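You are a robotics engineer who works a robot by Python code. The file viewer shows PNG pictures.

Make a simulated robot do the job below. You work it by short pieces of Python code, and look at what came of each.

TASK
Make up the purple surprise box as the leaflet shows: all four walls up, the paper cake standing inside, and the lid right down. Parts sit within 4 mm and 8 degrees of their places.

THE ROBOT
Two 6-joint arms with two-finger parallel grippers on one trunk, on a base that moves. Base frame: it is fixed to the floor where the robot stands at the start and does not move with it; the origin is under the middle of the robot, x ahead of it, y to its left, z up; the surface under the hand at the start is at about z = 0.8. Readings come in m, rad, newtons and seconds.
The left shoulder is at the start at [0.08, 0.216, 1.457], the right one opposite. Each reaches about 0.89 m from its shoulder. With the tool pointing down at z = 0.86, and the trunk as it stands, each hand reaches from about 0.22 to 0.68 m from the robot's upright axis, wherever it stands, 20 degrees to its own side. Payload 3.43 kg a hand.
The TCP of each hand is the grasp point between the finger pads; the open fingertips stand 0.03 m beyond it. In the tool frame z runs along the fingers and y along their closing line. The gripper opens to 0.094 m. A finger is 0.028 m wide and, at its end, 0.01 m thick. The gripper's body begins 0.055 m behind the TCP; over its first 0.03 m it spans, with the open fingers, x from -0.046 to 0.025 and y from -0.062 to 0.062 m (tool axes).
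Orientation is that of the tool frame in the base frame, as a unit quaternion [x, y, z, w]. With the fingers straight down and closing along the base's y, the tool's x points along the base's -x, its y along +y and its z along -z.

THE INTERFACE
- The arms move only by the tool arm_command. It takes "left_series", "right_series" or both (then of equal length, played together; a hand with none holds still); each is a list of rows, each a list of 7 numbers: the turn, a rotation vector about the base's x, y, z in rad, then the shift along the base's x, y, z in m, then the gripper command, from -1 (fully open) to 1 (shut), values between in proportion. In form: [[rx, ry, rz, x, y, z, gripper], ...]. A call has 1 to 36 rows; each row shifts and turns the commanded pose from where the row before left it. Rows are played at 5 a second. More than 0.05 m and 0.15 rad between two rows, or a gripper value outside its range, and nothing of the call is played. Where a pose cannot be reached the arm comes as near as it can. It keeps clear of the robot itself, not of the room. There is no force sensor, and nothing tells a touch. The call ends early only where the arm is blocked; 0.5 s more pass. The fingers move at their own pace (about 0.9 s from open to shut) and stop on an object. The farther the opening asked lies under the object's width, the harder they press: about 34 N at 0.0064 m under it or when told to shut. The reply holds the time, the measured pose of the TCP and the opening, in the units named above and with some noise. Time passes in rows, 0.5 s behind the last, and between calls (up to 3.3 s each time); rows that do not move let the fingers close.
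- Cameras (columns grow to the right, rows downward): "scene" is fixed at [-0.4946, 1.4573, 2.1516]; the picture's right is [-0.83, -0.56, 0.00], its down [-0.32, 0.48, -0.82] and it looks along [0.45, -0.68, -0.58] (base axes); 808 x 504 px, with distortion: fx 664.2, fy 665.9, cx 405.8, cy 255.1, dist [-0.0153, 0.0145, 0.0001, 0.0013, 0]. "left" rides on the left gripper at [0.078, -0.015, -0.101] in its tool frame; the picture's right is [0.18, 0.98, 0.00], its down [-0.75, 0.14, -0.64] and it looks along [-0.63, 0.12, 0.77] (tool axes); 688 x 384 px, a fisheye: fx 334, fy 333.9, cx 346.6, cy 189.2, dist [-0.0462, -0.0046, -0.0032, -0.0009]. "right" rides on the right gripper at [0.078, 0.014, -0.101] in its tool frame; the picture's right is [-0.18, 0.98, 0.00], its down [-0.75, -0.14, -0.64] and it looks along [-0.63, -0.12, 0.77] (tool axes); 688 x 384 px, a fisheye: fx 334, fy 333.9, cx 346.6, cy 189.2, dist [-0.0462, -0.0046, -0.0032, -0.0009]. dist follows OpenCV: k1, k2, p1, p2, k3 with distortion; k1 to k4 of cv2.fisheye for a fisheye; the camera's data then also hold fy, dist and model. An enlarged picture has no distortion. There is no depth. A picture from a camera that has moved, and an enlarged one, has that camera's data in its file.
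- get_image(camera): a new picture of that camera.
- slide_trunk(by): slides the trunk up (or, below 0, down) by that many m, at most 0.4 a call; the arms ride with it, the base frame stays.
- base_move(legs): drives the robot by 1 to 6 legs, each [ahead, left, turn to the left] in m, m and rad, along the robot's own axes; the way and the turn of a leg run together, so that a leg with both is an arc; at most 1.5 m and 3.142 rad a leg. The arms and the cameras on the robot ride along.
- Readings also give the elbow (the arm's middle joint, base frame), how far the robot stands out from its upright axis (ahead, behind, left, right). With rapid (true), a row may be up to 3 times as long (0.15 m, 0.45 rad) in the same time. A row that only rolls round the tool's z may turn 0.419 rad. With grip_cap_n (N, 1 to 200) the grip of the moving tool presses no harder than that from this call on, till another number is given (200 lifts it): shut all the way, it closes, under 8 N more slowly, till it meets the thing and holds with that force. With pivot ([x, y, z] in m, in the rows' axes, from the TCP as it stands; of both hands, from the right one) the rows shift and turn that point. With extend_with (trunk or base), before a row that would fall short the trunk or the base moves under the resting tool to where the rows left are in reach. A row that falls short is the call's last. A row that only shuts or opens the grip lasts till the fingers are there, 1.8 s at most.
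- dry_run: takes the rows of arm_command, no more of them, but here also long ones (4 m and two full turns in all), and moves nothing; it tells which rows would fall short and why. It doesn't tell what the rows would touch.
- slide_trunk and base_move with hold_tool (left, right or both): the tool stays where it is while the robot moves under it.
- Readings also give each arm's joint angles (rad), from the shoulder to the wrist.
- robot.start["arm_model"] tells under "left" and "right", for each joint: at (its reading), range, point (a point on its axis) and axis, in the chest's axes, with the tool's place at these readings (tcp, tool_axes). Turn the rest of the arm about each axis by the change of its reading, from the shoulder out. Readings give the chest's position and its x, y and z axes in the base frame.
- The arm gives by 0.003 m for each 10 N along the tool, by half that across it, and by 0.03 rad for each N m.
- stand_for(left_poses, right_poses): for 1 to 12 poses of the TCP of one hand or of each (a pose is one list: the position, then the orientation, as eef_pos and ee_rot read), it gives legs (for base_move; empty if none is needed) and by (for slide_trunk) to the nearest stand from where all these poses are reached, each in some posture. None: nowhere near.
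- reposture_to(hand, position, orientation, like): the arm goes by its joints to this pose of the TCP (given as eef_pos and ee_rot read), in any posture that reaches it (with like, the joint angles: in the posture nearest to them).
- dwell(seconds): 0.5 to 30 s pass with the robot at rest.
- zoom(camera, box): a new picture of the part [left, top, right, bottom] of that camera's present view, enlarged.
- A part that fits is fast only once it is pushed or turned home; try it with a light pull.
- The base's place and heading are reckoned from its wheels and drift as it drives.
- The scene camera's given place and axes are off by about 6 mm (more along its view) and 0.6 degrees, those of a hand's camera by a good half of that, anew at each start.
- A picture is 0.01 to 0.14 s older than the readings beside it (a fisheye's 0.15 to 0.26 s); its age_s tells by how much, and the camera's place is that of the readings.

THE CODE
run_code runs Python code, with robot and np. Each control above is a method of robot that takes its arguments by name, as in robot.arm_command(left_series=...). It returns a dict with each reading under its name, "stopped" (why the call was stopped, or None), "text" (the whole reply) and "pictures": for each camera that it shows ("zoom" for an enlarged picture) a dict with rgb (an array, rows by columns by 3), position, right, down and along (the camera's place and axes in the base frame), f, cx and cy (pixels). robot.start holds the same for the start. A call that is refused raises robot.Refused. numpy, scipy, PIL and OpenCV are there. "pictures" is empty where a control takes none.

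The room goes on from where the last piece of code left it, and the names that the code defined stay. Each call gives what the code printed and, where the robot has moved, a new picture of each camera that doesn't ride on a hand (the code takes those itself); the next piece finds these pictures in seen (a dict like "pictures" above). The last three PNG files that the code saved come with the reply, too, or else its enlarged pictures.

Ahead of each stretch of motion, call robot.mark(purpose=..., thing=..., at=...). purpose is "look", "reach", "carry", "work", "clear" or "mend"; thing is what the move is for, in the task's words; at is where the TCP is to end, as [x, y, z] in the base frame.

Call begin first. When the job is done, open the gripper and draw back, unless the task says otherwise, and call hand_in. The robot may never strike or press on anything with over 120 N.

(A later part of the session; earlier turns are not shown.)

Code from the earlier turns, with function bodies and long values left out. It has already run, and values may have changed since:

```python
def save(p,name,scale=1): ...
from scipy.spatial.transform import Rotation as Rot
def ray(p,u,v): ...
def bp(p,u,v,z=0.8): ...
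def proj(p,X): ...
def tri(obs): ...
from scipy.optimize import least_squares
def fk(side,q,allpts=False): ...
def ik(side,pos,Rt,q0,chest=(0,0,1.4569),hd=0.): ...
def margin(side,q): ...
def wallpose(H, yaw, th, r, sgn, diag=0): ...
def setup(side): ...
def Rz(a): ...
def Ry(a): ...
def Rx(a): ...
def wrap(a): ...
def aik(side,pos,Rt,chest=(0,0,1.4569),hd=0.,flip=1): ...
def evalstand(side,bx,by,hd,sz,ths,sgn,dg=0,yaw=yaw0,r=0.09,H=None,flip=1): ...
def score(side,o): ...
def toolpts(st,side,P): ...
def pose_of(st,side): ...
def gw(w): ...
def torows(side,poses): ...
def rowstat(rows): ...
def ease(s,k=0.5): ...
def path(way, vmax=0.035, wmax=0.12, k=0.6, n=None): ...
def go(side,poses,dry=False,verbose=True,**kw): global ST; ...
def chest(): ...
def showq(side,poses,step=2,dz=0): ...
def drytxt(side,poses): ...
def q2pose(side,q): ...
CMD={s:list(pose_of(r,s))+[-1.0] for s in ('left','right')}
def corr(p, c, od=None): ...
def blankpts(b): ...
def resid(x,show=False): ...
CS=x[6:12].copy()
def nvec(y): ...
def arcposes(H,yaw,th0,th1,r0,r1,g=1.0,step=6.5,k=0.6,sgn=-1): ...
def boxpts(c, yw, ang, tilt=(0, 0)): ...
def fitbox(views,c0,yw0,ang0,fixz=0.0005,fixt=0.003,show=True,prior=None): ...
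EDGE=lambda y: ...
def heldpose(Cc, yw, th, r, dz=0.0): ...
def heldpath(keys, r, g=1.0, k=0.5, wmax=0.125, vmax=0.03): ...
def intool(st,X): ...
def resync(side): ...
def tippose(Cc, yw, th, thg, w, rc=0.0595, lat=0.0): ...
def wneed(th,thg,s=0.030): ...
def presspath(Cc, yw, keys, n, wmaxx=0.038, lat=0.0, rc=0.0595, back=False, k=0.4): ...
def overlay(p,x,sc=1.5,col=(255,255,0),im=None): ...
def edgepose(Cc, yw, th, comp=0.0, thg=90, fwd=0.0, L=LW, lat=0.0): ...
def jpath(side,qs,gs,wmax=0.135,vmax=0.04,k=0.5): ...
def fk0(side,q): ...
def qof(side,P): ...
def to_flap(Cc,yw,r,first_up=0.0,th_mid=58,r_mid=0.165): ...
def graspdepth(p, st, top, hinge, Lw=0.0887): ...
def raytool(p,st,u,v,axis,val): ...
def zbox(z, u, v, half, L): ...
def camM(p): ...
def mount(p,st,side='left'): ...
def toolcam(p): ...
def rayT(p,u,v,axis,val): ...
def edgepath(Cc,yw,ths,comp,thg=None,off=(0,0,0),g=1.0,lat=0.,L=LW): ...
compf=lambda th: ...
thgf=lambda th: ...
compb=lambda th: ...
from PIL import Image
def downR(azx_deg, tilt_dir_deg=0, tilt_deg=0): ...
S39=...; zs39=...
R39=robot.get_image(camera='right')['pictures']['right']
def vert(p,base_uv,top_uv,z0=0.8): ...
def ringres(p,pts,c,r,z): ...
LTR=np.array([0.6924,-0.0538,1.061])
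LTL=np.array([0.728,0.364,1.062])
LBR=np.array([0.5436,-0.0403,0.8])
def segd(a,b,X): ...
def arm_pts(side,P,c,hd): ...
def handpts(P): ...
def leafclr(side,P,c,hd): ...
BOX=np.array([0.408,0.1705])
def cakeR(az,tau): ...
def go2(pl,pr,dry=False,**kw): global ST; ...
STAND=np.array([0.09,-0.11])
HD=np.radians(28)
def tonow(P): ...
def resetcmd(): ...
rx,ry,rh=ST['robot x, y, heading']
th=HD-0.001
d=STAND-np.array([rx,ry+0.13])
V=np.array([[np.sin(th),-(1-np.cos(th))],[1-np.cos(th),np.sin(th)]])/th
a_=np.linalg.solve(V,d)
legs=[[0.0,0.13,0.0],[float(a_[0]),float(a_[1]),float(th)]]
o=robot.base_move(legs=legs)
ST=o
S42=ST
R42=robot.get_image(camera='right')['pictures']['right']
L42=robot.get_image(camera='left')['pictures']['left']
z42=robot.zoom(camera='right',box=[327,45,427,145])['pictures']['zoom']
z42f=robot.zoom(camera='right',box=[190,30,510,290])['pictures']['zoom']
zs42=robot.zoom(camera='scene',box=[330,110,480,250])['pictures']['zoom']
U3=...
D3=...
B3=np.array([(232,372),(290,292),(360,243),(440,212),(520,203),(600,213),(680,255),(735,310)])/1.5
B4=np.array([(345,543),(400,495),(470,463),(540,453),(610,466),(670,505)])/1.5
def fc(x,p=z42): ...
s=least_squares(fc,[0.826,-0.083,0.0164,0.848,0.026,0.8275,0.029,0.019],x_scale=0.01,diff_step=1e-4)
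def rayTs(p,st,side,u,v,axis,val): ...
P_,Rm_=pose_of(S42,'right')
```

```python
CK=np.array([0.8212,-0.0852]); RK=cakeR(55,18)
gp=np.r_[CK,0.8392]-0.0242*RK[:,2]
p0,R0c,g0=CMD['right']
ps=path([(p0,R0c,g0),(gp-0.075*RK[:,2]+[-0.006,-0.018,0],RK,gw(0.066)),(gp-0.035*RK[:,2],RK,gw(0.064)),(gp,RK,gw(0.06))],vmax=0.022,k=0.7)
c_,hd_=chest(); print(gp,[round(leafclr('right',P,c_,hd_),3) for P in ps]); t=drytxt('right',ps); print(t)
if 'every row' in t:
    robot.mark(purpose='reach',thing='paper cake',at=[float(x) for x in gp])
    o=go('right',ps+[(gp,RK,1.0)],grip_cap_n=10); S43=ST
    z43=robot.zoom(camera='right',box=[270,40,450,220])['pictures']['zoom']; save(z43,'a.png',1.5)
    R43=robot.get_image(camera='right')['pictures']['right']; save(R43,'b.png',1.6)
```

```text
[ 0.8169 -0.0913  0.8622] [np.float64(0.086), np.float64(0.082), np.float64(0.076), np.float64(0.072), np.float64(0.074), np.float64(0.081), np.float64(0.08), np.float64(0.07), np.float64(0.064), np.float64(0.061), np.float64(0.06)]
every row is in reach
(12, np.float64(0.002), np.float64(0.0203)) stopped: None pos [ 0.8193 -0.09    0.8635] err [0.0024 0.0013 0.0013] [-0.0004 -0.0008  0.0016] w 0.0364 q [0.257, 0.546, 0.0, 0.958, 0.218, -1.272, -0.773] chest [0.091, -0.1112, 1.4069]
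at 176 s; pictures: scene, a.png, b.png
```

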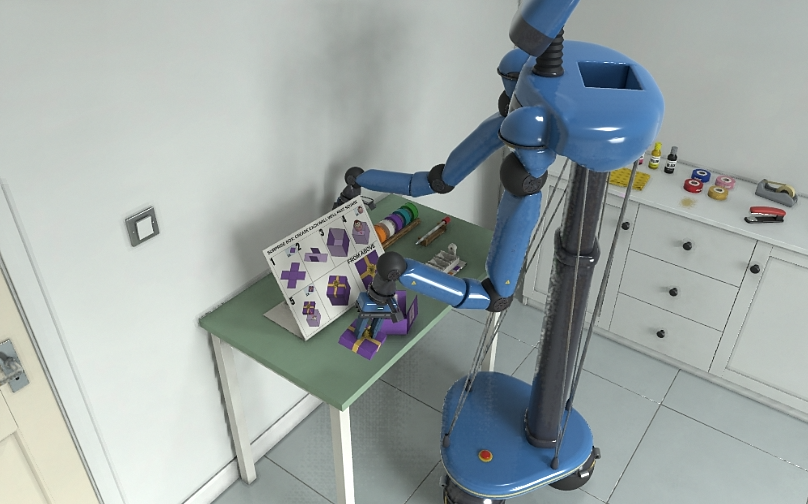

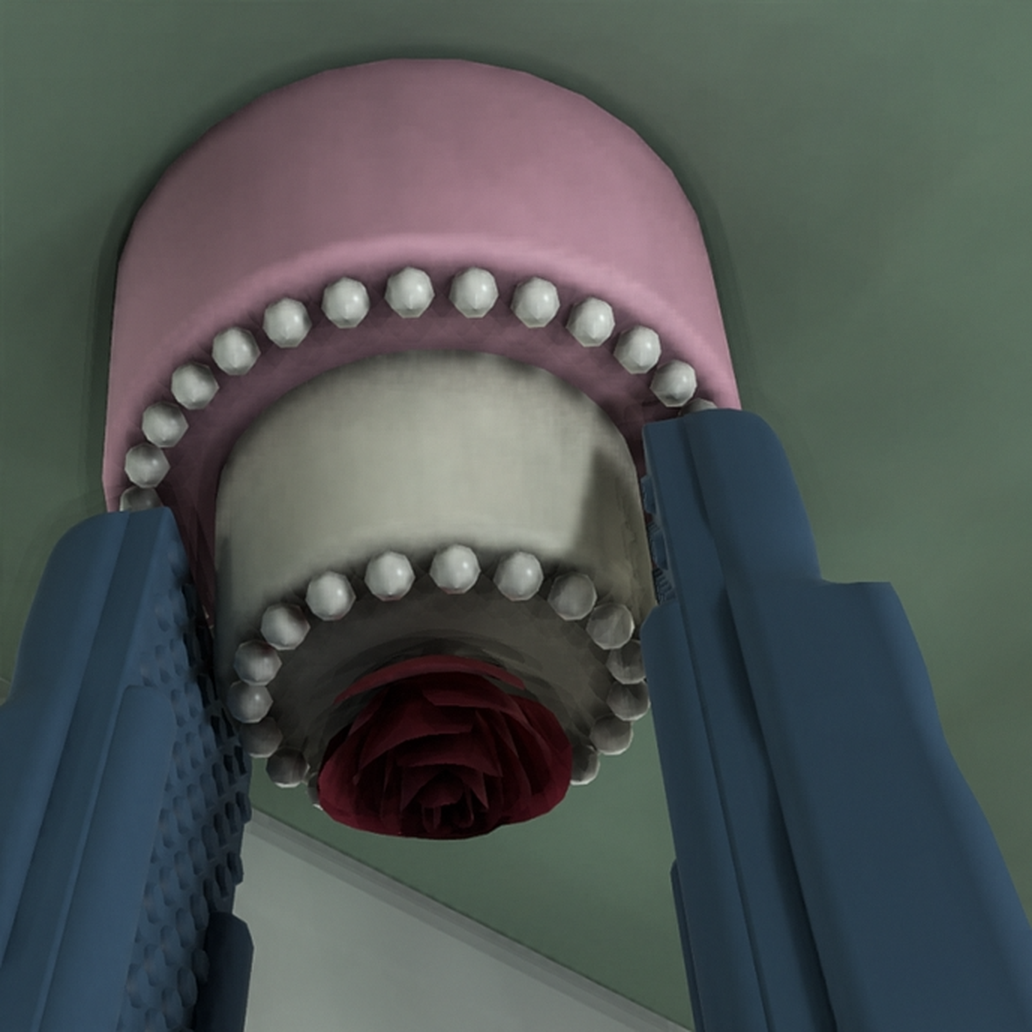

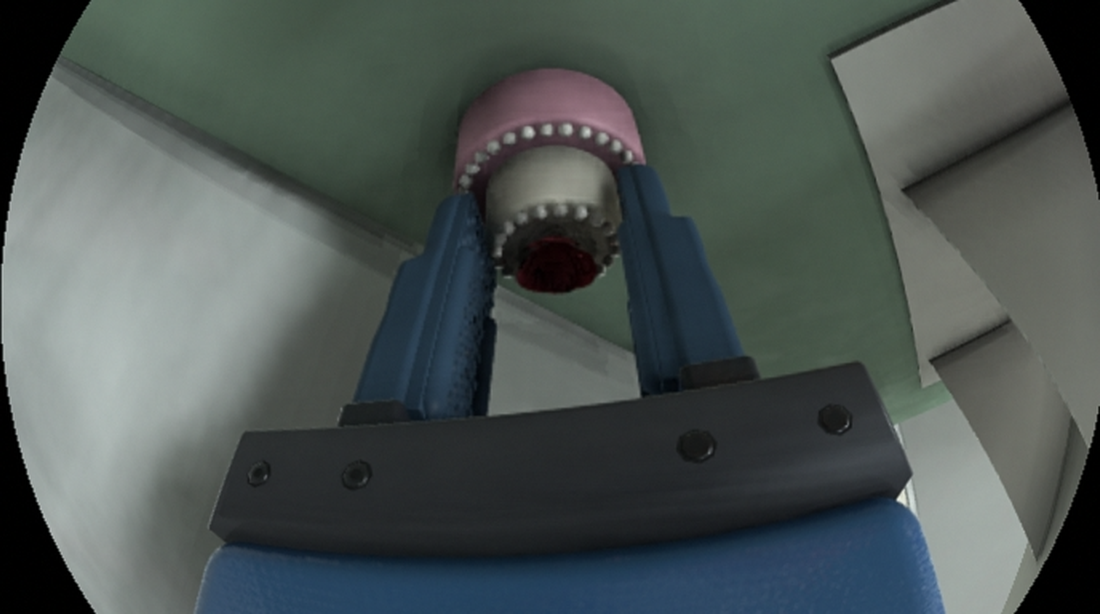

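```python
U4=np.array([(286,768),(260,737),(250,702),(257,662),(285,627),(330,595),(389,574),(455,568),(519,575),(573,595),(611,626),(628,700),(612,735)])/1.5
D4=np.array([(147,464),(164,424),(195,385),(236,350),(287,322),(346,302),(410,292),(474,292),(536,301),(591,321),(637,349),(674,383)])/1.5
B5=np.array([(135,218),(190,150),(260,98),(340,66),(430,58),(520,72),(600,108),(668,165)])/1.5
def fc(x,p=z43):
    c=x[:2]; return np.concatenate([ringres(p,U4,c,x[2],x[3]),ringres(p,D4,c,x[4],x[5]),ringres(p,B5,c,x[6],0.801)])
s=least_squares(fc,[0.823,-0.085,0.0163,0.847,0.0258,0.8267,0.029],x_scale=0.01,diff_step=1e-4); print(s.x,np.abs(s.fun).max())
def camaxes(p):
    A=np.stack([p['right'],p['down'],p['along']],1).astype(float); U,_,Vt=np.linalg.svd(A); return U@Vt
MTr=np.array([0.078,0.014,-0.101])
MRr=Rot.from_matrix(np.array([pose_of(st_,'right')[1].T@camaxes(p_) for st_,p_ in ((S42,R42),(S43,R43),(S39,R39))])).mean().as_matrix(); print(MRr.T)
def toolfromcam(p_full):   # the right tool's pose as the camera's own data give it
    Rm=camaxes(p_full)@MRr.T; return np.array(p_full['position'])-Rm@MTr,Rm
Pt,Rt_=toolfromcam(R43); print(Pt,ST['right_eef_pos'],z43['position'],R43['position'])
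Pt=np.array(z43['position'])-Rt_@MTr
CAKE_T=Rt_.T@(np.r_[s.x[:2],0.8]-Pt); print('cake base in tool',CAKE_T)
robot.mark(purpose='carry',thing='paper cake',at=[0.403,0.163,0.864])
o=robot.slide_trunk(by=0.095); ST=o; S44=ST
print({k:v for k,v in o.items() if k not in ('text','pictures')})
z44=robot.zoom(camera='right',box=[270,40,450,220])['pictures']['zoom']; save(z44,'a.png',1.5)
zs44=robot.zoom(camera='scene',box=[340,270,470,360])['pictures']['zoom']; save(zs44,'b.png')
```

```text
[ 0.824  -0.0839  0.0161  0.8462  0.0256  0.826   0.0291] 2.0238348852486823
[[-0.1835  0.983  -0.001 ]
 [-0.7538 -0.1414 -0.6417]
 [-0.6309 -0.117   0.767 ]]
[ 0.8194 -0.09    0.8627] [0.8193, -0.09, 0.8635] [ 0.7476 -0.1684  0.9346] [ 0.7476 -0.1684  0.9346]
cake base in tool [ 0.0122 -0.0001  0.062 ]
{'stopped': None, 'clock': 177.6, 'left_eef_pos': [0.3283, 0.3994, 1.0841], 'left_ee_rot': [0.29, 0.944, 0.132, 0.085], 'left_gripper_width': 0.0322, 'left_joint angles': [0.347, 0.003, 0.0, 2.135, 0.044, -1.826, -1.414], 'left_elbow': [0.0867, 0.1471, 1.1383], 'right_eef_pos': [0.8194, -0.0895, 0.958], 'right_ee_rot': [-0.457, 0.876, 0.072, 0.139], 'right_gripper_width': 0.0366, 'right_joint angles': [0.257, 0.545, 0.0, 0.956, 0.218, -1.269, -0.773], 'right_elbow': [0.4763, -0.2108, 1.2119], 'trunk travel left (down, up)': [-0.834, 0.006], 'robot x, y, heading': [0.09, -0.1121, 0.488], 'stands out': [0.685, 0.378, 0.421, 0.404], 'chest position': [0.0922, -0.1113, 1.502], 'chest axes': [[0.8834, 0.4686, -0.0003], [-0.4686, 0.8834, 0.0], [0.0003, 0.0001, 1.0]]}
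at 178 s; pictures: scene, a.png, b.png
```

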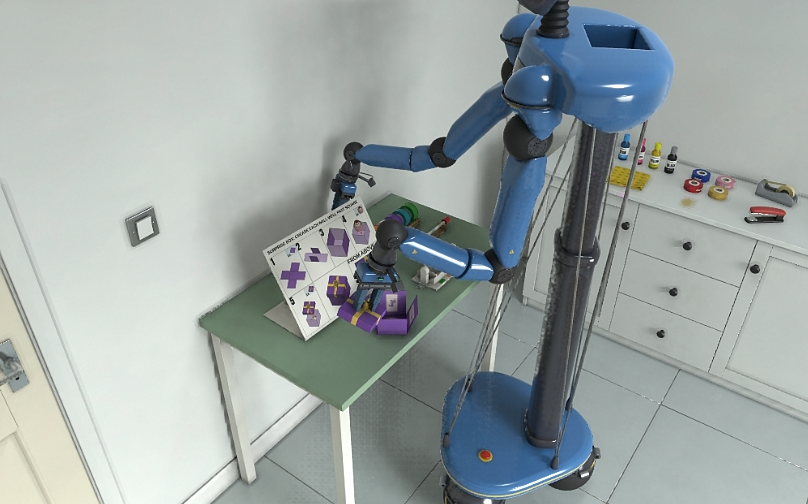

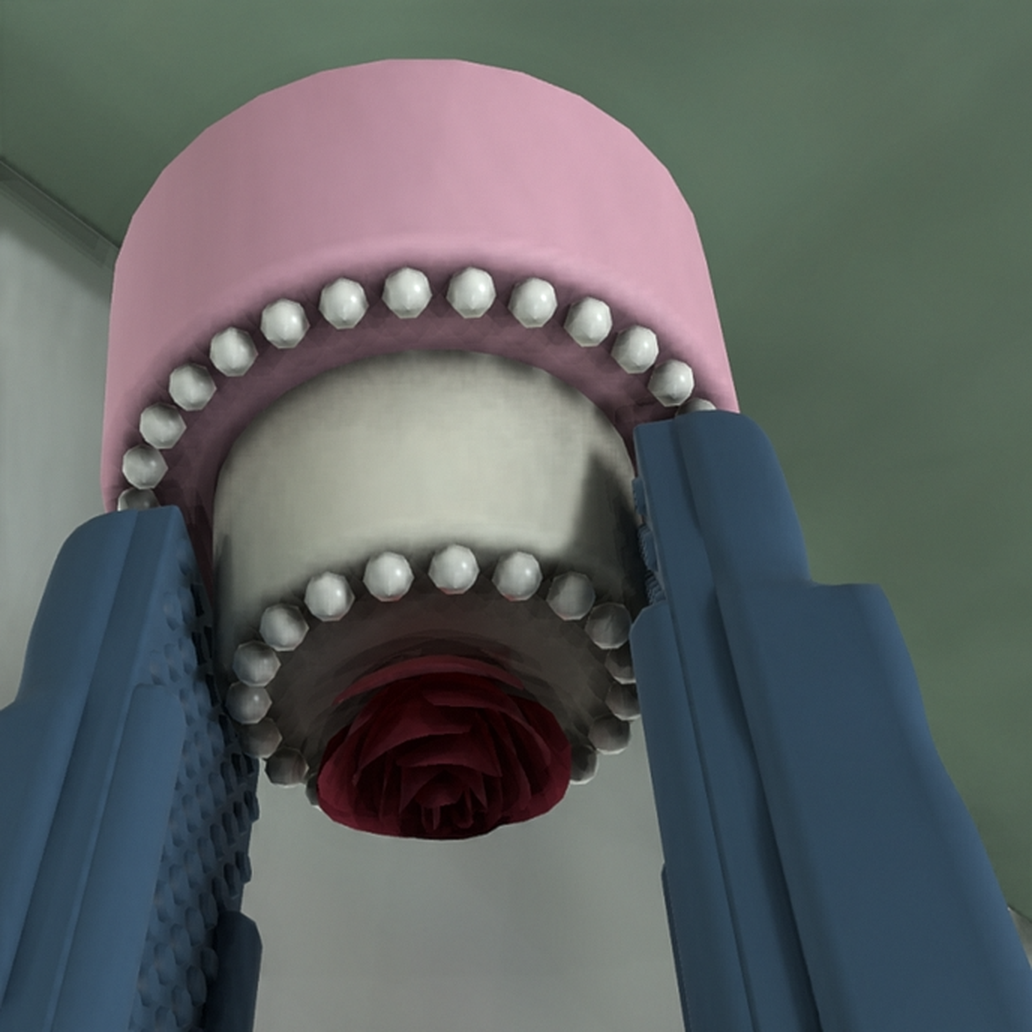

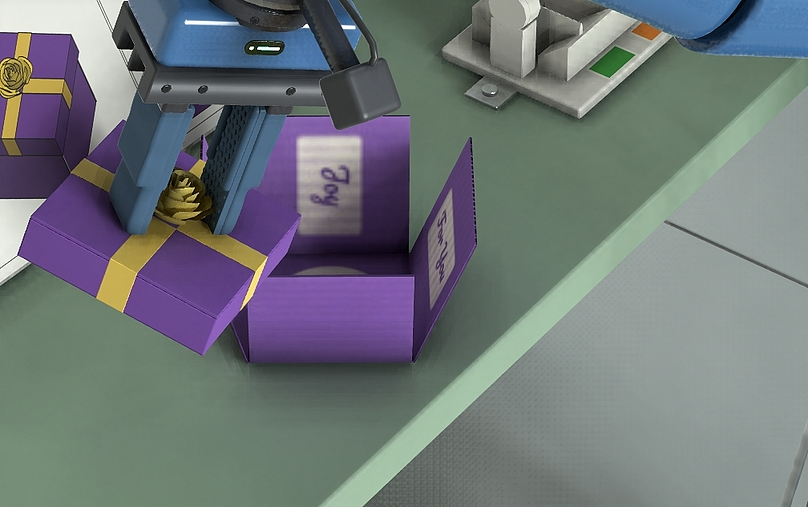

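```python
for side in ('left','right'): CMD[side][0]=CMD[side][0]+[0,0,0.095]
RP=cakeR(80,18); p0,R0c,g0=CMD['right']
hv=np.r_[BOX+[-0.004,-0.025],0.912]-RP@CAKE_T
ps=path([(p0,R0c,1.0),(np.array([0.785,-0.15,0.975]),cakeR(53,18),1.0),(np.array([0.66,-0.18,0.985]),cakeR(52,18),1.0),(np.array([0.53,-0.10,0.985]),cakeR(60,18),1.0),(np.array([0.435,0.04,0.98]),cakeR(74,18),1.0),(hv,RP,1.0)],vmax=0.034,k=0.6)
c_,hd_=chest(); print(hv,[float(round(leafclr('right',P,c_,hd_),3)) for P in ps]); t=drytxt('right',ps); print(t); showq('right',ps,3)
if 'every row' in t:
    robot.mark(purpose='carry',thing='paper cake',at=[0.403,0.163,0.864])
    o=go('right',ps); S45=ST
    R45=robot.get_image(camera='right')['pictures']['right']; save(R45,'b.png',1.6)
    z45=robot.zoom(camera='right',box=[190,0,510,260])['pictures']['zoom']; save(z45,'a.png',1.5)
    zs45=robot.zoom(camera='scene',box=[340,270,470,360])['pictures']['zoom']; save(zs45,'c.png')
```

```text
[0.4025 0.1381 0.9747] [0.074, 0.076, 0.073, 0.07, 0.064, 0.059, 0.063, 0.077, 0.093, 0.1, 0.098, 0.1, 0.096, 0.1, 0.112, 0.129, 0.145, 0.158, 0.169, 0.177, 0.183, 0.188, 0.192, 0.194]
every row is in reach
[ 0.813  -0.1044  0.9611] tip [ 0.8183 -0.0968  0.9326] [ 0.2793  0.505   0.      1.0346  0.2186 -1.3112 -0.7773] 0.628
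[ 0.7849 -0.1501  0.975 ] tip [ 0.7905 -0.1427  0.9465] [ 0.3564  0.3767  0.      1.2823  0.2241 -1.4384 -0.7987] 0.59
[ 0.71   -0.1749  0.9833] tip [ 0.7156 -0.1675  0.9547] [ 0.3914  0.1509  0.      1.6258  0.2274 -1.5584 -0.7956] 0.522
[ 0.6174 -0.1685  0.985 ] tip [ 0.6228 -0.161   0.9565] [ 0.3486 -0.0935  0.      1.9121  0.226  -1.5978 -0.7797] 0.454
[ 0.5336 -0.1034  0.985 ] tip [ 0.5383 -0.0954  0.9565] [ 0.0678 -0.2583  0.      2.063   0.1812 -1.547  -0.6033] 0.415
[ 0.4719 -0.0284  0.983 ] tip [ 0.4755 -0.0198  0.9545] [-0.2788 -0.273   0.      2.0687  0.125  -1.5072 -0.4042] 0.413
[0.4313 0.0485 0.9796] tip [0.4338 0.0575 0.9511] [-0.5435 -0.1681  0.      1.9674  0.0828 -1.496  -0.2636] 0.44
[0.4095 0.1104 0.9763] tip [0.4114 0.1194 0.9478] [-0.6805 -0.0419  0.      1.8312  0.0616 -1.4812 -0.1956] 0.474
[0.4025 0.1381 0.9747] tip [0.4042 0.1472 0.9462] [-0.7232  0.0218  0.      1.7557  0.0573 -1.4685 -0.1824] 0.493
(24, np.float64(0.047), np.float64(0.0366)) stopped: None pos [0.4064 0.1385 0.974 ] err [ 0.0039  0.0004 -0.0007] [-0.0046  0.0032  0.0029] w 0.0366 q [-0.714, 0.028, 0.0, 1.749, 0.061, -1.473, -0.194] chest [0.0919, -0.1111, 1.5021]
at 183 s; pictures: scene, b.png, a.png, c.png
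```

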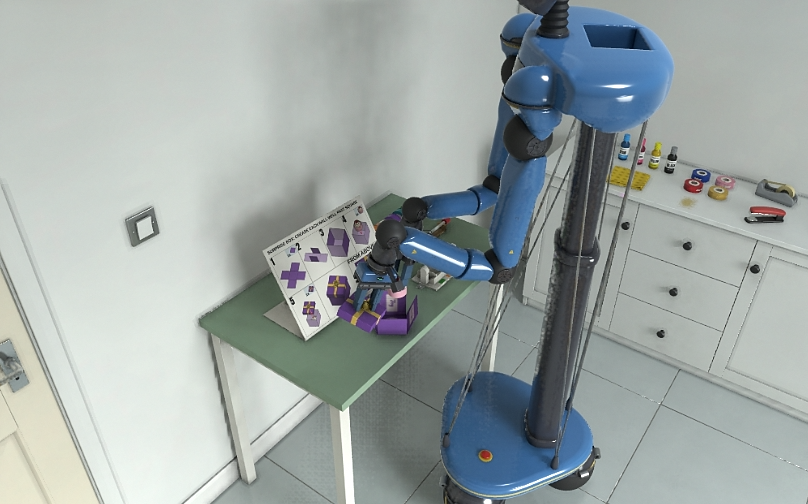

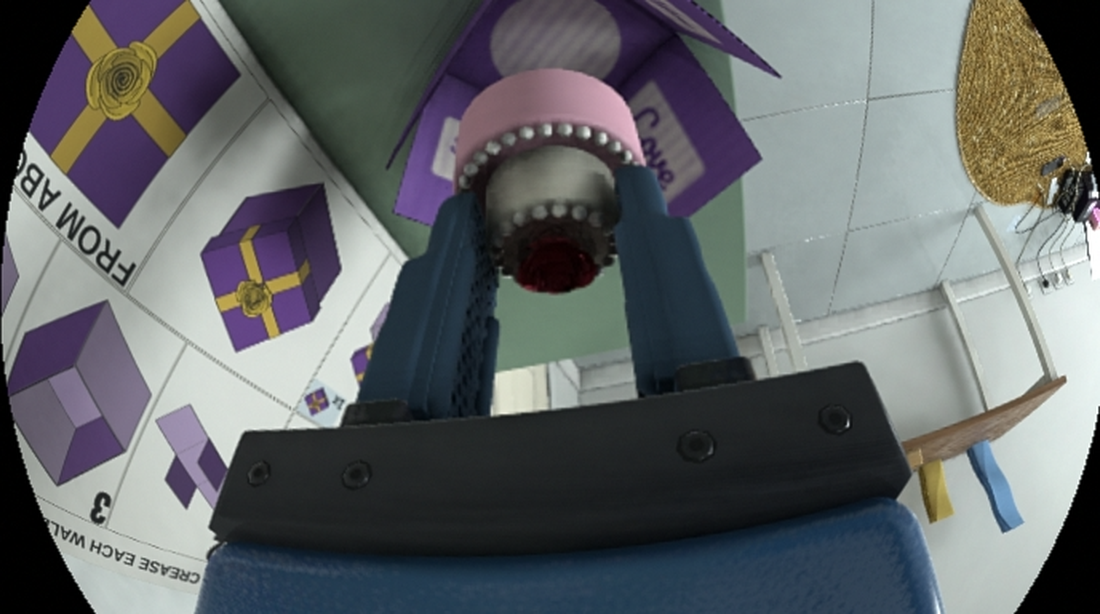

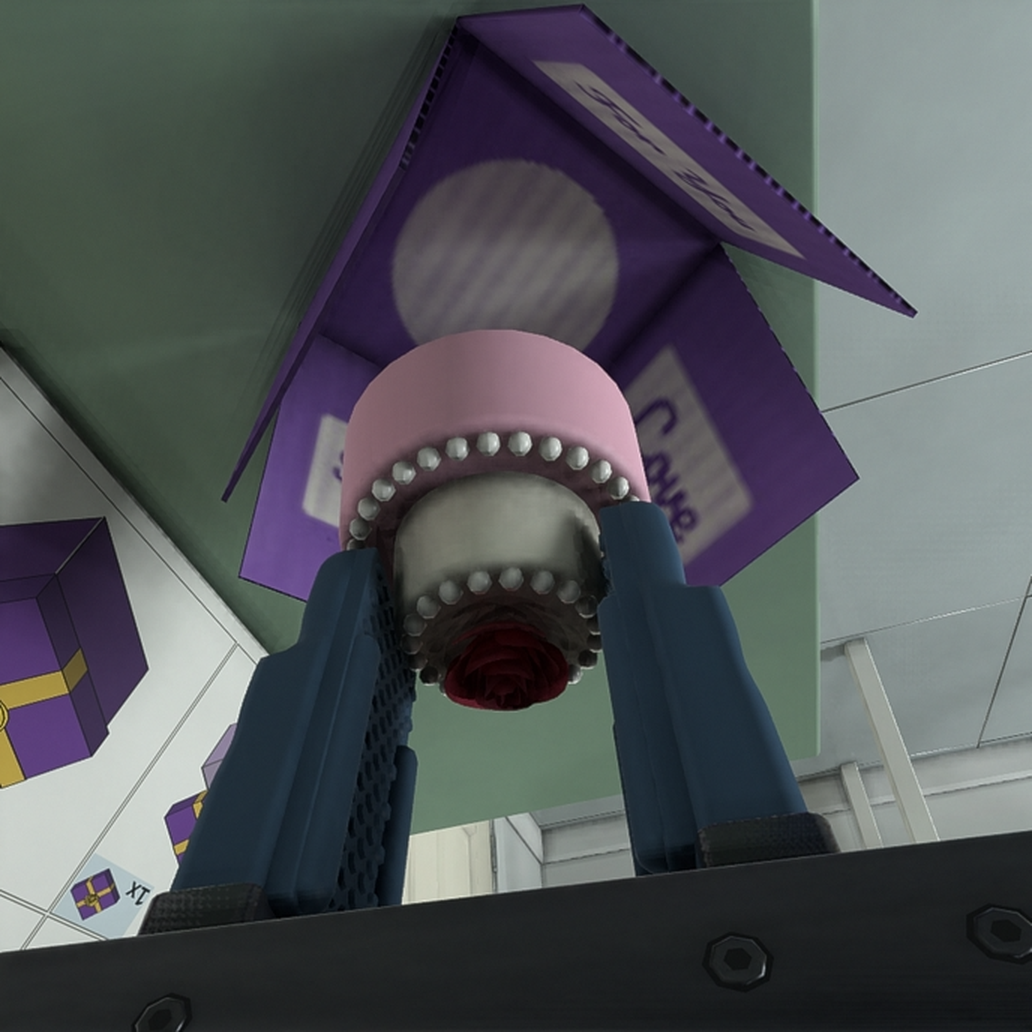

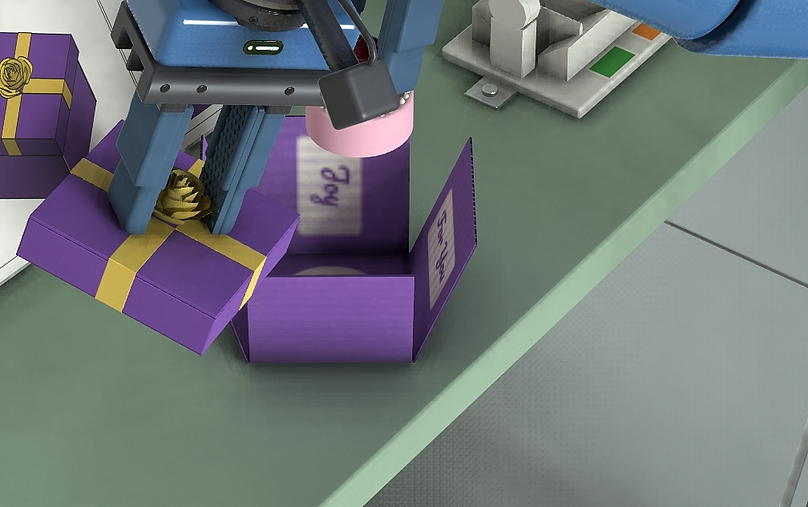

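```python
CI=np.array([(393,265),(402,220),(430,185),(470,164),(510,159),(555,170),(590,193),(612,228),(619,265),(610,305),(595,335),(398,305),(412,337)])/1.5
s=least_squares(lambda x: ringres(z45,CI,x[:2],x[2],0.8016),[0.408,0.17,0.034],x_scale=0.01,diff_step=1e-4); print('circle',s.x,np.abs(s.fun).max()); circ45=s.x
P45={k:(u/1.5,v/1.5) for k,(u,v) in {'c_far_left':(459,20),'FY1':(584,6),'FY2':(916,315),'c_far_right':(722,242),'Lo1':(859,478),'Jo2':(406,165),'Jo1':(225,500),'Su2':(240,577),'c_near_left':(312,332)}.items()}
x45=fitbox([(z45,P45)],BOX,np.radians(-145.3),[73,69,82,72])
x45f=fitbox([(z45,P45)],BOX,np.radians(-145.3),[73,69,82,72],fixz=0.01,fixt=0.02)
P39s={'Su1':(197,240),'Su2':(202,135),'FY1':(471,137),'FY2':(477,245),'Jo1':(251,116),'Jo2':(409,116),'Lo2':(247,277),'Lo1':(414,277),'c_near_right':(248,362),'c_far_right':(413,362)}
x39s=fitbox([(corr(zs39,CS),P39s)],BOX,np.radians(-145.3),[73,69,82,72])
Pt,Rt_=toolfromcam(R45); print('tool from cam',Pt,'read',ST['right_eef_pos'],'cmd',CMD['right'][0],Rot.from_matrix(Rt_@CMD['right'][1].T).as_rotvec())
print('cake base now',Pt+Rt_@CAKE_T)
```

```text
circle [0.4064 0.1718 0.0337] 1.7808525856362254
{'c_far_left': ((-0.7), (4.1)), 'FY1': ((0.8), (1.8)), 'FY2': ((0.8), (-1.7)), 'c_far_right': ((0.5), (0.7)), 'Lo1': ((0.8), (-1.9)), 'Jo2': ((-0.8), (0.2)), 'Jo1': ((1.4), (-1.1)), 'Su2': ((0.9), (0.9)), 'c_near_left': ((-4.6), (-6.7))}
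centre [0.4056 0.1725 0.8016] yaw -144.78 walls Su FY Jo Lo [72.  67.9 81.2 72. ] tilt [-0.22  0.01]
{'c_far_left': ((-0.2), (4.0)), 'FY1': ((-0.9), (0.6)), 'FY2': ((1.8), (-0.3)), 'c_far_right': ((1.9), (1.8)), 'Lo1': ((0.6), (-1.4)), 'Jo2': ((-0.5), (-0.6)), 'Jo1': ((1.2), (-0.0)), 'Su2': ((0.6), (0.6)), 'c_near_left': ((-4.5), (-5.8))}
centre [0.4053 0.1723 0.803 ] yaw -144.73 walls Su FY Jo Lo [72.9 68.2 81.5 72.9] tilt [-0.69  0.17]
{'Su1': ((-0.0), (1.5)), 'Su2': ((0.0), (-1.3)), 'FY1': ((0.6), (-0.5)), 'FY2': ((-0.2), (-0.8)), 'Jo1': ((-1.2), (0.2)), 'Jo2': ((1.7), (-0.3)), 'Lo2': ((-1.9), (0.3)), 'Lo1': ((0.9), (-0.4)), 'c_near_right': ((0.7), (0.9)), 'c_far_right': ((-0.5), (0.2))}
centre [0.4076 0.1714 0.801 ] yaw -145.37 walls Su FY Jo Lo [73.1 68.1 81.2 72. ] tilt [-0.03  0.07]
tool from cam [0.4048 0.1371 0.9748] read [0.4064, 0.1385, 0.974] cmd [0.4025 0.1381 0.9747] [-0.0056  0.001   0.0018]
cake base now [0.4062 0.1442 0.9121]
at 183 s; pictures: none, as the robot has not moved
```

```python
p0,R0c,g0=CMD['right']
dxy=np.array([0.4061,0.1720])-np.array([0.4062,0.1442])
e=p0+np.r_[dxy,0.8016+0.006-0.9121]
ps=path([(p0,R0c,1.0),(p0+np.r_[dxy*0.8,-0.014],RP,1.0),(p0+np.r_[dxy,-0.045],RP,1.0),(e,RP,1.0)],vmax=0.018,k=0.8)
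o=go('right',ps); S46=ST
R46=robot.get_image(camera='right')['pictures']['right']
z46=robot.zoom(camera='right',box=[230,10,460,200])['pictures']['zoom']; save(z46,'a.png',1.5)
zs46=robot.zoom(camera='scene',box=[340,270,470,360])['pictures']['zoom']; save(zs46,'c.png')
Pt,Rt_=toolfromcam(R46); print('cake base now',Pt+Rt_@CAKE_T)
```

```text
(10, np.float64(0.0), np.float64(0.0172)) stopped: None pos [0.4038 0.1675 0.8702] err [0.0014 0.0016 0.    ] [-0.0046  0.0032  0.0029] w 0.0366 q [-0.747, 0.129, 0.0, 1.299, 0.056, -1.124, -0.182] chest [0.0919, -0.1113, 1.5021]
cake base now [0.4042 0.1751 0.8098]
at 186 s; pictures: scene, a.png, c.png
```

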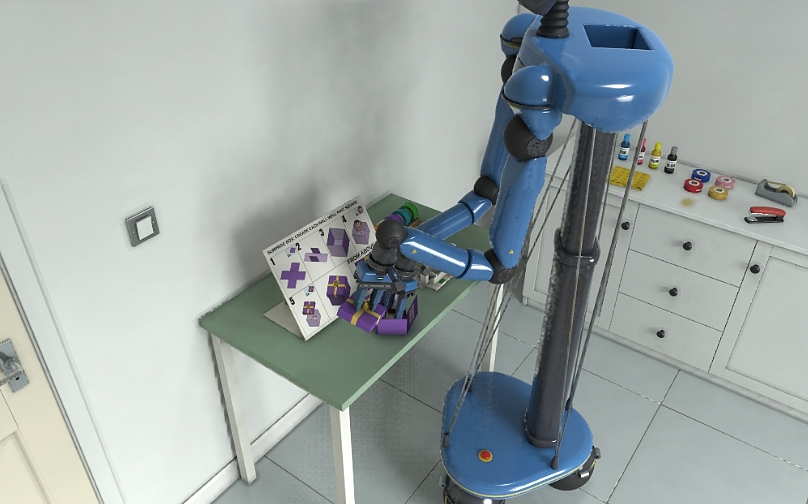

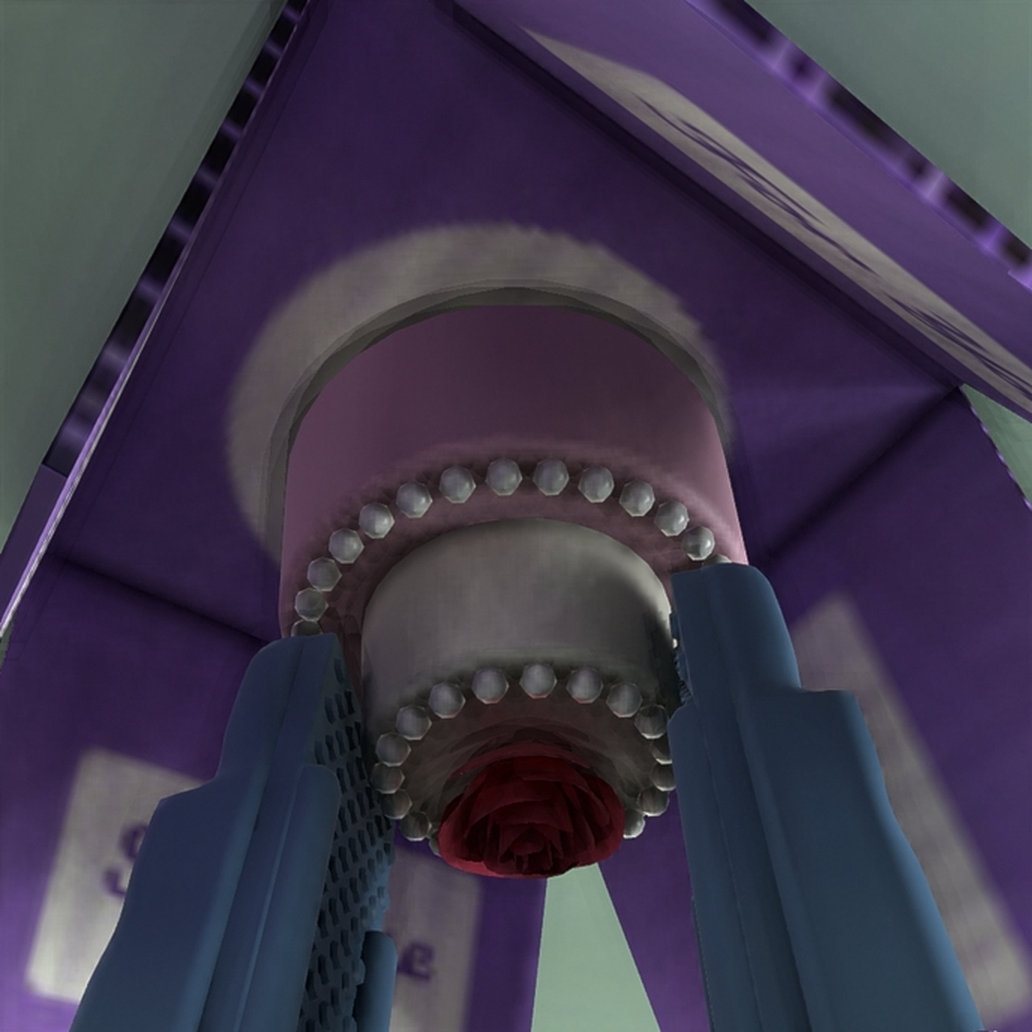

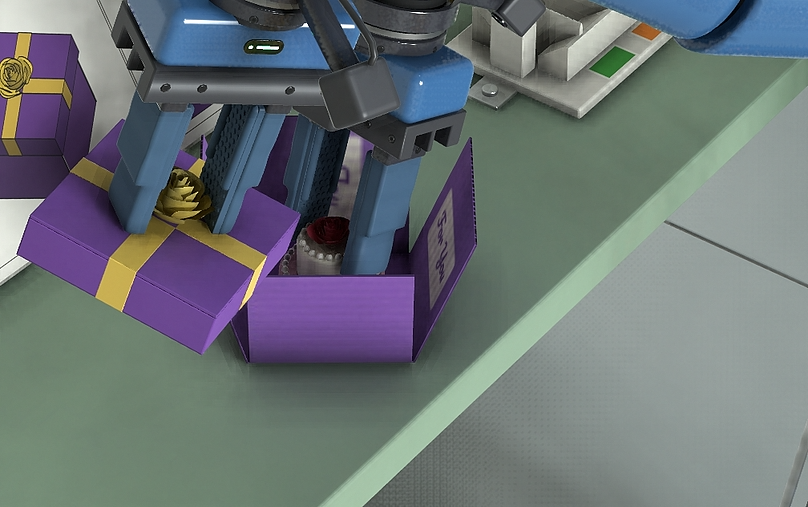

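```python
CI=np.array([(227,440),(235,385),(262,325),(310,277),(370,243),(440,225),(510,221),(580,238),(640,270),(690,315),(720,370),(733,425),(237,500),(262,548)])/1.5
s=least_squares(lambda x: ringres(z46,CI,x[:2],x[2],0.8016),[0.408,0.17,0.034],x_scale=0.01,diff_step=1e-4); print('circle',s.x,np.abs(s.fun).max()); circ46=s.x
Pt=np.array(z46['position'])-Rt_@MTr; ck46=Pt+Rt_@CAKE_T; print(ck46,z46['position'],R46['position'])
print('fy-lo corner',bp(z46,960/1.5,386/1.5,0.8016), boxpts(x45[:3],x45[3],np.degrees(x45[4:8]))['c_far_right'])
im=overlay(z46,x45); Image.fromarray(im).save('a.png')
```

```text
circle [0.4077 0.1749 0.0345] 1.1447334176614519
[0.4042 0.1751 0.8098] [0.3711 0.0667 0.9449] [0.3711 0.0667 0.9449]
fy-lo corner [0.3441 0.1869 0.8016] [0.3432 0.1844 0.8016]
at 186 s; pictures: a.png
```

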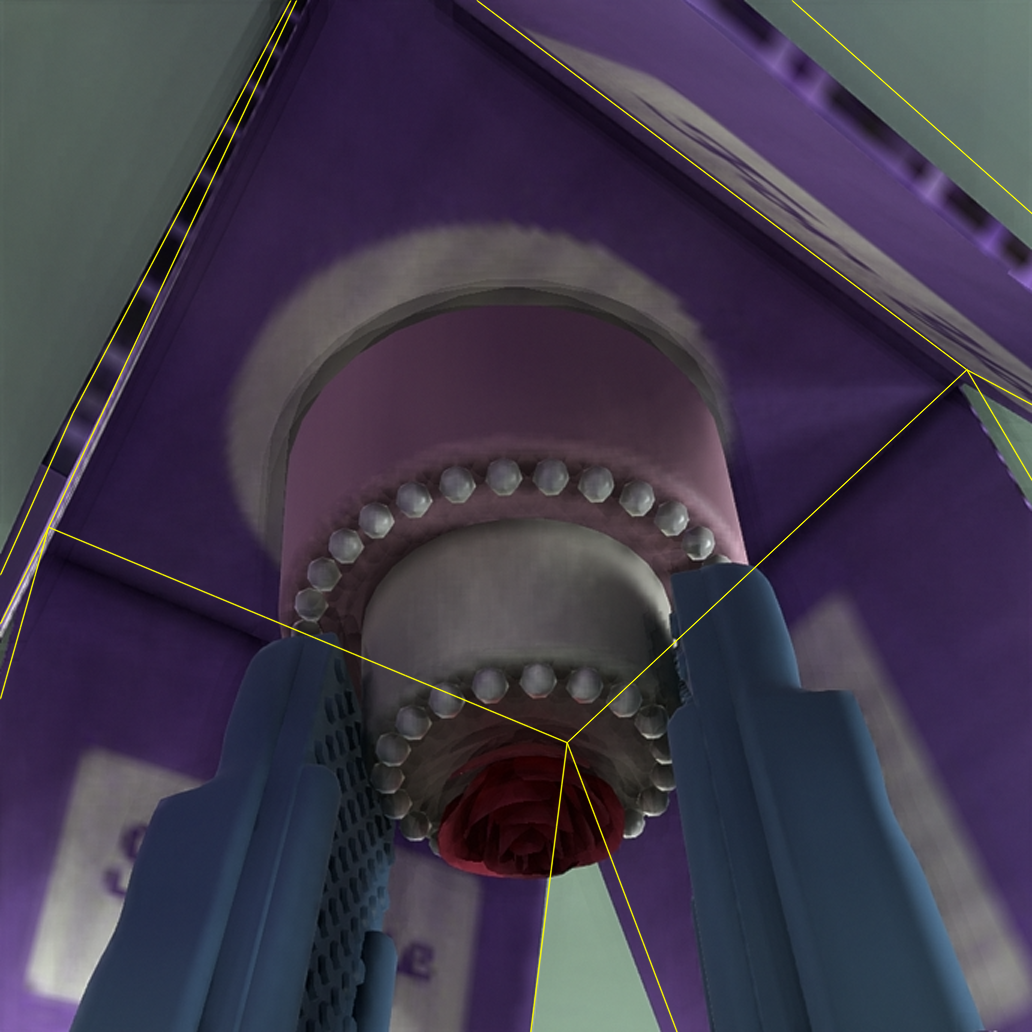

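```python
p0,R0c,g0=CMD['right']
e=p0+[0.0025,-0.001,-0.0068]
o=go('right',[(p0+[0.002,-0.0008,-0.003],RP,1.0),(p0+[0.0025,-0.001,-0.0058],RP,1.0),(e,RP,1.0),(e,RP,1.0),(e,RP,gw(0.05))]); S47=ST
R47=robot.get_image(camera='right')['pictures']['right']
z47=robot.zoom(camera='right',box=[230,10,460,200])['pictures']['zoom']; save(z47,'a.png',1.5)
zs47=robot.zoom(camera='scene',box=[340,270,470,360])['pictures']['zoom']; save(zs47,'c.png')
Pt,Rt_=toolfromcam(R47); print('cake base now',Pt+Rt_@CAKE_T,Pt-e)
```

```text
(5, np.float64(0.0), np.float64(0.0037)) stopped: None pos [0.4058 0.1664 0.8631] err [ 0.0009  0.0015 -0.0003] [-0.0033  0.0017  0.0027] w 0.0503 q [-0.737, 0.134, 0.0, 1.267, 0.061, -1.098, -0.194] chest [0.092, -0.1111, 1.502]
cake base now [0.4078 0.1741 0.8011] [0.0016 0.0021 0.0004]
at 188 s; pictures: scene, a.png, c.png
```

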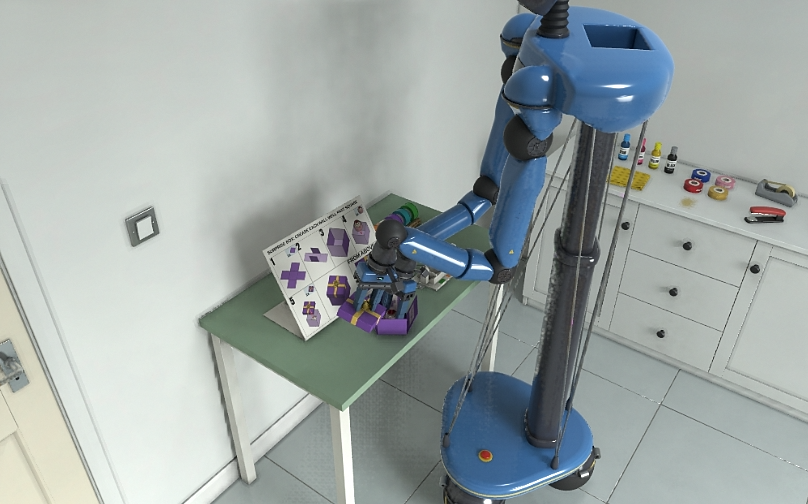

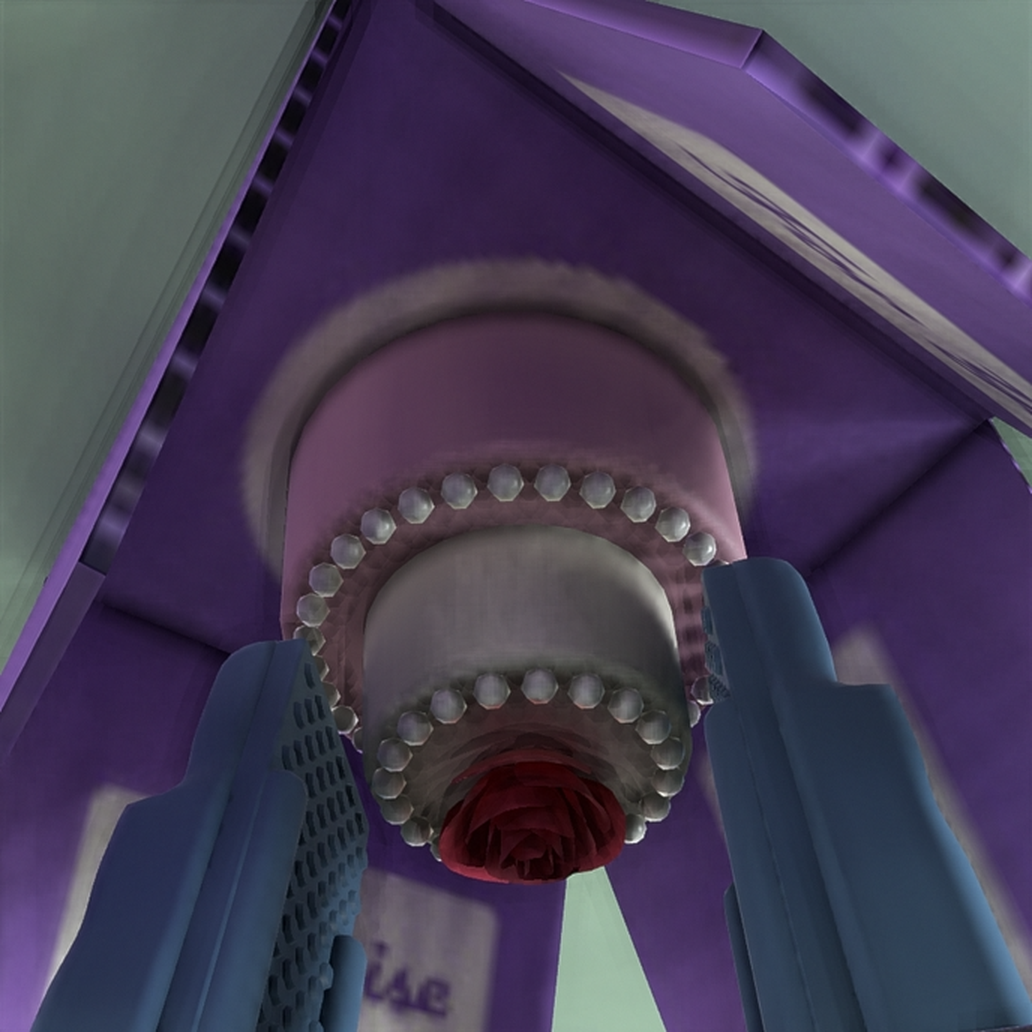

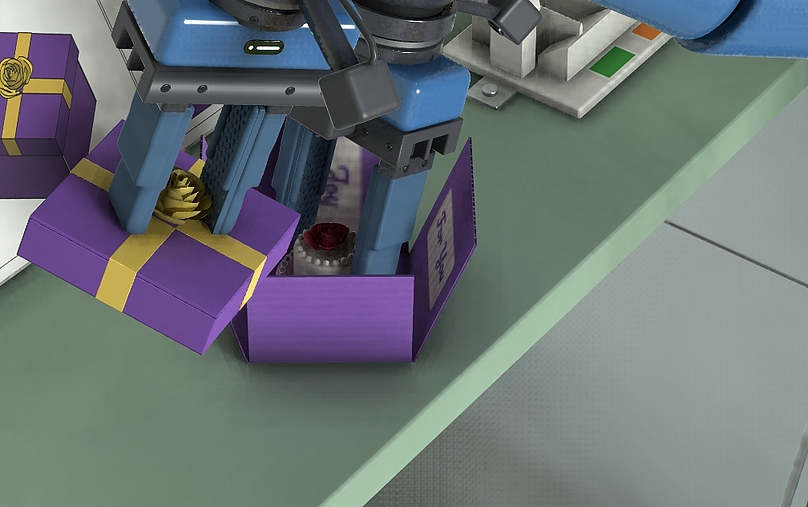

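```python
CI=np.array([(243,475),(252,420),(278,365),(325,315),(385,278),(455,259),(525,256),(595,272),(660,305),(710,348),(743,400),(757,455),(250,530),(272,573),(750,495)])/1.5
s=least_squares(lambda x: ringres(z47,CI,x[:2],x[2],0.8016),[0.408,0.17,0.034],x_scale=0.01,diff_step=1e-4); print('circle',s.x,np.abs(s.fun).max()); circ47=s.x
U5=np.array([(416,832),(397,808),(389,783),(394,752),(413,728),(447,705),(491,691),(539,686),(586,691),(625,705),(654,727),(668,753),(667,782),(654,808)])/1.5
D5=np.array([(313,609),(324,579),(347,551),(377,526),(415,505),(459,491),(505,483),(552,483),(597,490),(638,504),(673,524),(699,549)])/1.5
B6=np.array([(303,428),(335,385),(385,347),(445,322),(515,311),(580,317),(640,341),(690,381),(712,412)])/1.5
s2=least_squares(lambda x: np.concatenate([ringres(z47,U5,x[:2],x[2],x[3]),ringres(z47,D5,x[:2],x[4],x[5]),ringres(z47,B6,x[:2],x[6],0.8026)]),[0.408,0.174,0.0163,0.848,0.0258,0.828,0.029],x_scale=0.01,diff_step=1e-4); print('cake',s2.x,np.abs(s2.fun).max())
print('corners',bp(z47,990/1.5,420/1.5,0.8016),bp(z47,100/1.5,604/1.5,0.8016),(bp(z47,990/1.5,420/1.5,0.8016)+bp(z47,100/1.5,604/1.5,0.8016))/2)
```

```text
circle [0.4088 0.1732 0.0337] 2.4475274410343
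cake [0.4083 0.1753 0.0162 0.8474 0.0258 0.8273 0.0296] 1.3651534813110062
corners [0.346  0.1853 0.8016] [0.4677 0.168  0.8016] [0.4069 0.1766 0.8016]
at 188 s; pictures: none, as the robot has not moved
```

```python
YB=np.radians(34.8); vB=nvec(YB); uB=nvec(YB+np.pi/2); dB=(uB+vB)/np.sqrt(2); AZ=np.degrees(YB)+45
BC=np.array([0.4078,0.1735,0.0])          # box centre, in the frame of the readings
biasR=np.array([0.002,0.0013,0.0005])     # reading minus command
print('left read-cmd',[np.array(s_['left_eef_pos'])-CMD['left'][0] for s_ in (S44,S45,S46,S47)])
biasL=np.mean([np.array(s_['left_eef_pos'])-CMD['left'][0] for s_ in (S44,S45,S46,S47)],0); print(biasL)
print('left rot err',[Rot.from_matrix(pose_of(s_,'left')[1]@CMD['left'][1].T).as_rotvec() for s_ in (S44,S45,S46,S47)])
KT=np.array([0.0653,0.0,0.0542]); WB=0.076
def lidpose(du,dv,zK,gam,yaw=0.):
    Rm=downR(AZ+yaw,AZ+180,gam); K=BC+uB*(0.0457+du)+vB*(0.0457+dv)+[0,0,zK]
    return K-Rm@KT-biasL,Rm,1.0
def backpose(du,dv,h=0.066,tilt=52,w=WB):
    Rm=cakeR(AZ,tilt); X=BC+dB*(-0.0646+WB/2)+uB*du+vB*dv+[0,0,0.8+h]
    return X-Rm@np.array([-0.0135,0,0.0295])-biasR,Rm,gw(w)
p0,R0c,g0=CMD['right']
wr=[(p0,R0c,g0),(p0+[0,0,0.04]-dB*0.004,cakeR(AZ,19),g0),(p0+[0,0,0.082]-dB*0.022,cakeR(AZ,26),gw(0.054)),backpose(-0.046,-0.058,0.122,40,0.068),backpose(-0.045,-0.060,0.095,49),backpose(-0.022,-0.038,0.070,52)]
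pr=path(wr,vmax=0.02,wmax=0.09,k=0.5)
Lhov=lidpose(0.036,0.036,0.896,14)
p0,R0c,g0=CMD['left']
pl=path([(p0,R0c,1.0),(np.array([0.385,0.33,1.03]),downR(112,330,8),1.0),(Lhov[0]+dB*0.012+[0,0,0.025],downR(AZ+5,AZ+180,12),1.0),Lhov],n=len(pr),k=0.9)
print(len(pr),rowstat(torows('left',pl)),rowstat(torows('right',pr))); print(go2(pl,pr,dry=True)); showq('left',pl,2); showq('right',pr,2)
def boxuv(X): X=np.array(X)-BC; return np.array([X@uB,X@vB,X[2]-0.8])
Bx=boxpts(np.r_[BC[:2],0.8007],YB-np.pi,[73,68,81,72])
WP=np.concatenate([np.array([Bx[h1]+(Bx[h2]-Bx[h1])*a+(Bx[t1]-Bx[h1])*b for a in np.linspace(0,1,30) for b in np.linspace(0,1,20)]) for h1,h2,t1 in (('c_near_left','c_near_right','Su2'),('c_far_left','c_far_right','FY1'),('c_near_left','c_far_left','Jo1'),('c_near_right','c_far_right','Lo2'))])
def fingerclr(P):
    w=(1-P[2])/2*0.094; X=(WP-P[0]-biasR)@P[1]; X[:,1]=np.abs(X[:,1])
    def bx(lo,hi): return np.linalg.norm(np.maximum(np.maximum(np.array(lo)-X,X-np.array(hi)),0),axis=1).min()
    return round(float(min(bx([-0.014,w/2,0],[0.014,w/2+0.01,0.03]),bx([-0.014,w/2,-0.055],[0.014,w/2+0.014,0]),bx([-0.046,0,-0.15],[0.025,0.062,-0.055]),bx([0.06,0,-0.125],[0.10,0.035,-0.085]))),4)
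print([fingerclr(P) for P in pr]); print([round(float(np.linalg.norm(a[0]-b[0])),3) for a,b in zip(pl,pr)])
```

```text
left read-cmd [array([ 0.0008,  0.0009, -0.0019]), array([ 0.0007,  0.0012, -0.0015]), array([ 0.0007,  0.001 , -0.0014]), array([ 0.0008,  0.0011, -0.0016])]
[ 0.0007  0.001  -0.0016]
left rot err [array([-0.0015,  0.0022,  0.002 ]), array([-0.0015,  0.0022,  0.002 ]), array([-0.0015,  0.0022,  0.002 ]), array([-0.0015,  0.0022,  0.002 ])]
17 (17, np.float64(0.106), np.float64(0.0204)) (17, np.float64(0.075), np.float64(0.0257))
every row is in reach
[0.3293 0.3971 1.0843] tip [0.3365 0.4028 1.0557] [ 0.3451  0.0025  0.      2.1358  0.0487 -1.8299 -1.4282] 0.395
[0.3387 0.389  1.0755] tip [0.3457 0.3935 1.0467] [ 0.3227  0.0153  0.      2.0976  0.0674 -1.8414 -1.4873] 0.405
[0.3534 0.3739 1.0615] tip [0.3597 0.3763 1.0323] [ 0.2813  0.0359  0.      2.0354  0.0932 -1.8613 -1.5802] 0.422
[0.3705 0.3521 1.0448] tip [0.3756 0.3521 1.0152] [ 0.2225  0.0619  0.      1.9561  0.1187 -1.8872 -1.6908] 0.443
[0.3877 0.3256 1.0274] tip [0.3911 0.3231 0.9977] [ 0.1513  0.0911  0.      1.8673  0.1403 -1.9127 -1.8066] 0.465
[0.4065 0.2923 1.0149] tip [0.4082 0.2881 0.9852] [ 0.0626  0.1195  0.      1.7901  0.1614 -1.9335 -1.9043] 0.484
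[0.4188 0.262  1.0015] tip [0.4186 0.2564 0.972 ] [-0.0143  0.1406  0.      1.7169  0.1769 -1.9423 -1.9923] 0.502
[0.4203 0.2436 0.9831] tip [0.4192 0.2371 0.9538] [-0.0503  0.1399  0.      1.6548  0.1938 -1.9187 -2.0787] 0.516
[0.4186 0.2367 0.966 ] tip [0.4173 0.2296 0.9369] [-0.0556  0.1303  0.      1.6103  0.2094 -1.8761 -2.1314] 0.526
[0.4186 0.2367 0.966 ] tip [0.4173 0.2296 0.9369] [-0.0556  0.1303  0.      1.6103  0.2094 -1.8761 -2.1314] 0.526
[0.4049 0.1646 0.8726] tip [0.4065 0.1738 0.8442] [-0.7407  0.115   0.      1.3218  0.0577 -1.1235 -0.1838] 0.583
[0.4044 0.1618 0.8975] tip [0.4061 0.1714 0.8691] [-0.7389  0.0859  0.      1.4348  0.0576 -1.1966 -0.1789] 0.562
[0.4028 0.1529 0.9332] tip [0.4049 0.1644 0.9056] [-0.7284  0.0126  0.      1.6168  0.0727 -1.235  -0.1869] 0.524
[0.3981 0.1302 0.9451] tip [0.4007 0.1442 0.9187] [-0.7082 -0.0978  0.      1.7461  0.1012 -1.1639 -0.214 ] 0.495
[0.3862 0.0834 0.9425] tip [0.3891 0.0997 0.9175] [-0.6723 -0.2707  0.      1.8637  0.1503 -1.0232 -0.2735] 0.466
[0.3756 0.0484 0.937 ] tip [0.379  0.0669 0.9136] [-0.6345 -0.4035  0.      1.9083  0.224  -0.8564 -0.3608] 0.455
[0.3722 0.0443 0.9114] tip [0.3761 0.0659 0.8909] [-0.6111 -0.4385  0.      1.7846  0.3928 -0.5855 -0.5365] 0.486
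[0.3733 0.0536 0.889 ] tip [0.3774 0.0764 0.8699] [-0.6154 -0.4034  0.      1.6544  0.5359 -0.4464 -0.6791] 0.516
[0.3769 0.0752 0.877 ] tip [0.381  0.0985 0.8586] [-0.6434 -0.3392  0.      1.5558  0.5767 -0.3832 -0.7062] 0.537
[0.3769 0.0752 0.877 ] tip [0.381  0.0985 0.8586] [-0.6434 -0.3392  0.      1.5558  0.5767 -0.3832 -0.7062] 0.537
[0.0121, 0.014, 0.0161, 0.0203, 0.0232, 0.0288, 0.0258, 0.0251, 0.0284, 0.0356, 0.0421, 0.0407, 0.033, 0.0279, 0.0213, 0.0156, 0.0103]
[0.323, 0.311, 0.296, 0.278, 0.26, 0.248, 0.245, 0.249, 0.257, 0.261, 0.258, 0.247, 0.24, 0.232, 0.217, 0.201, 0.189]
at 188 s; pictures: scene
```

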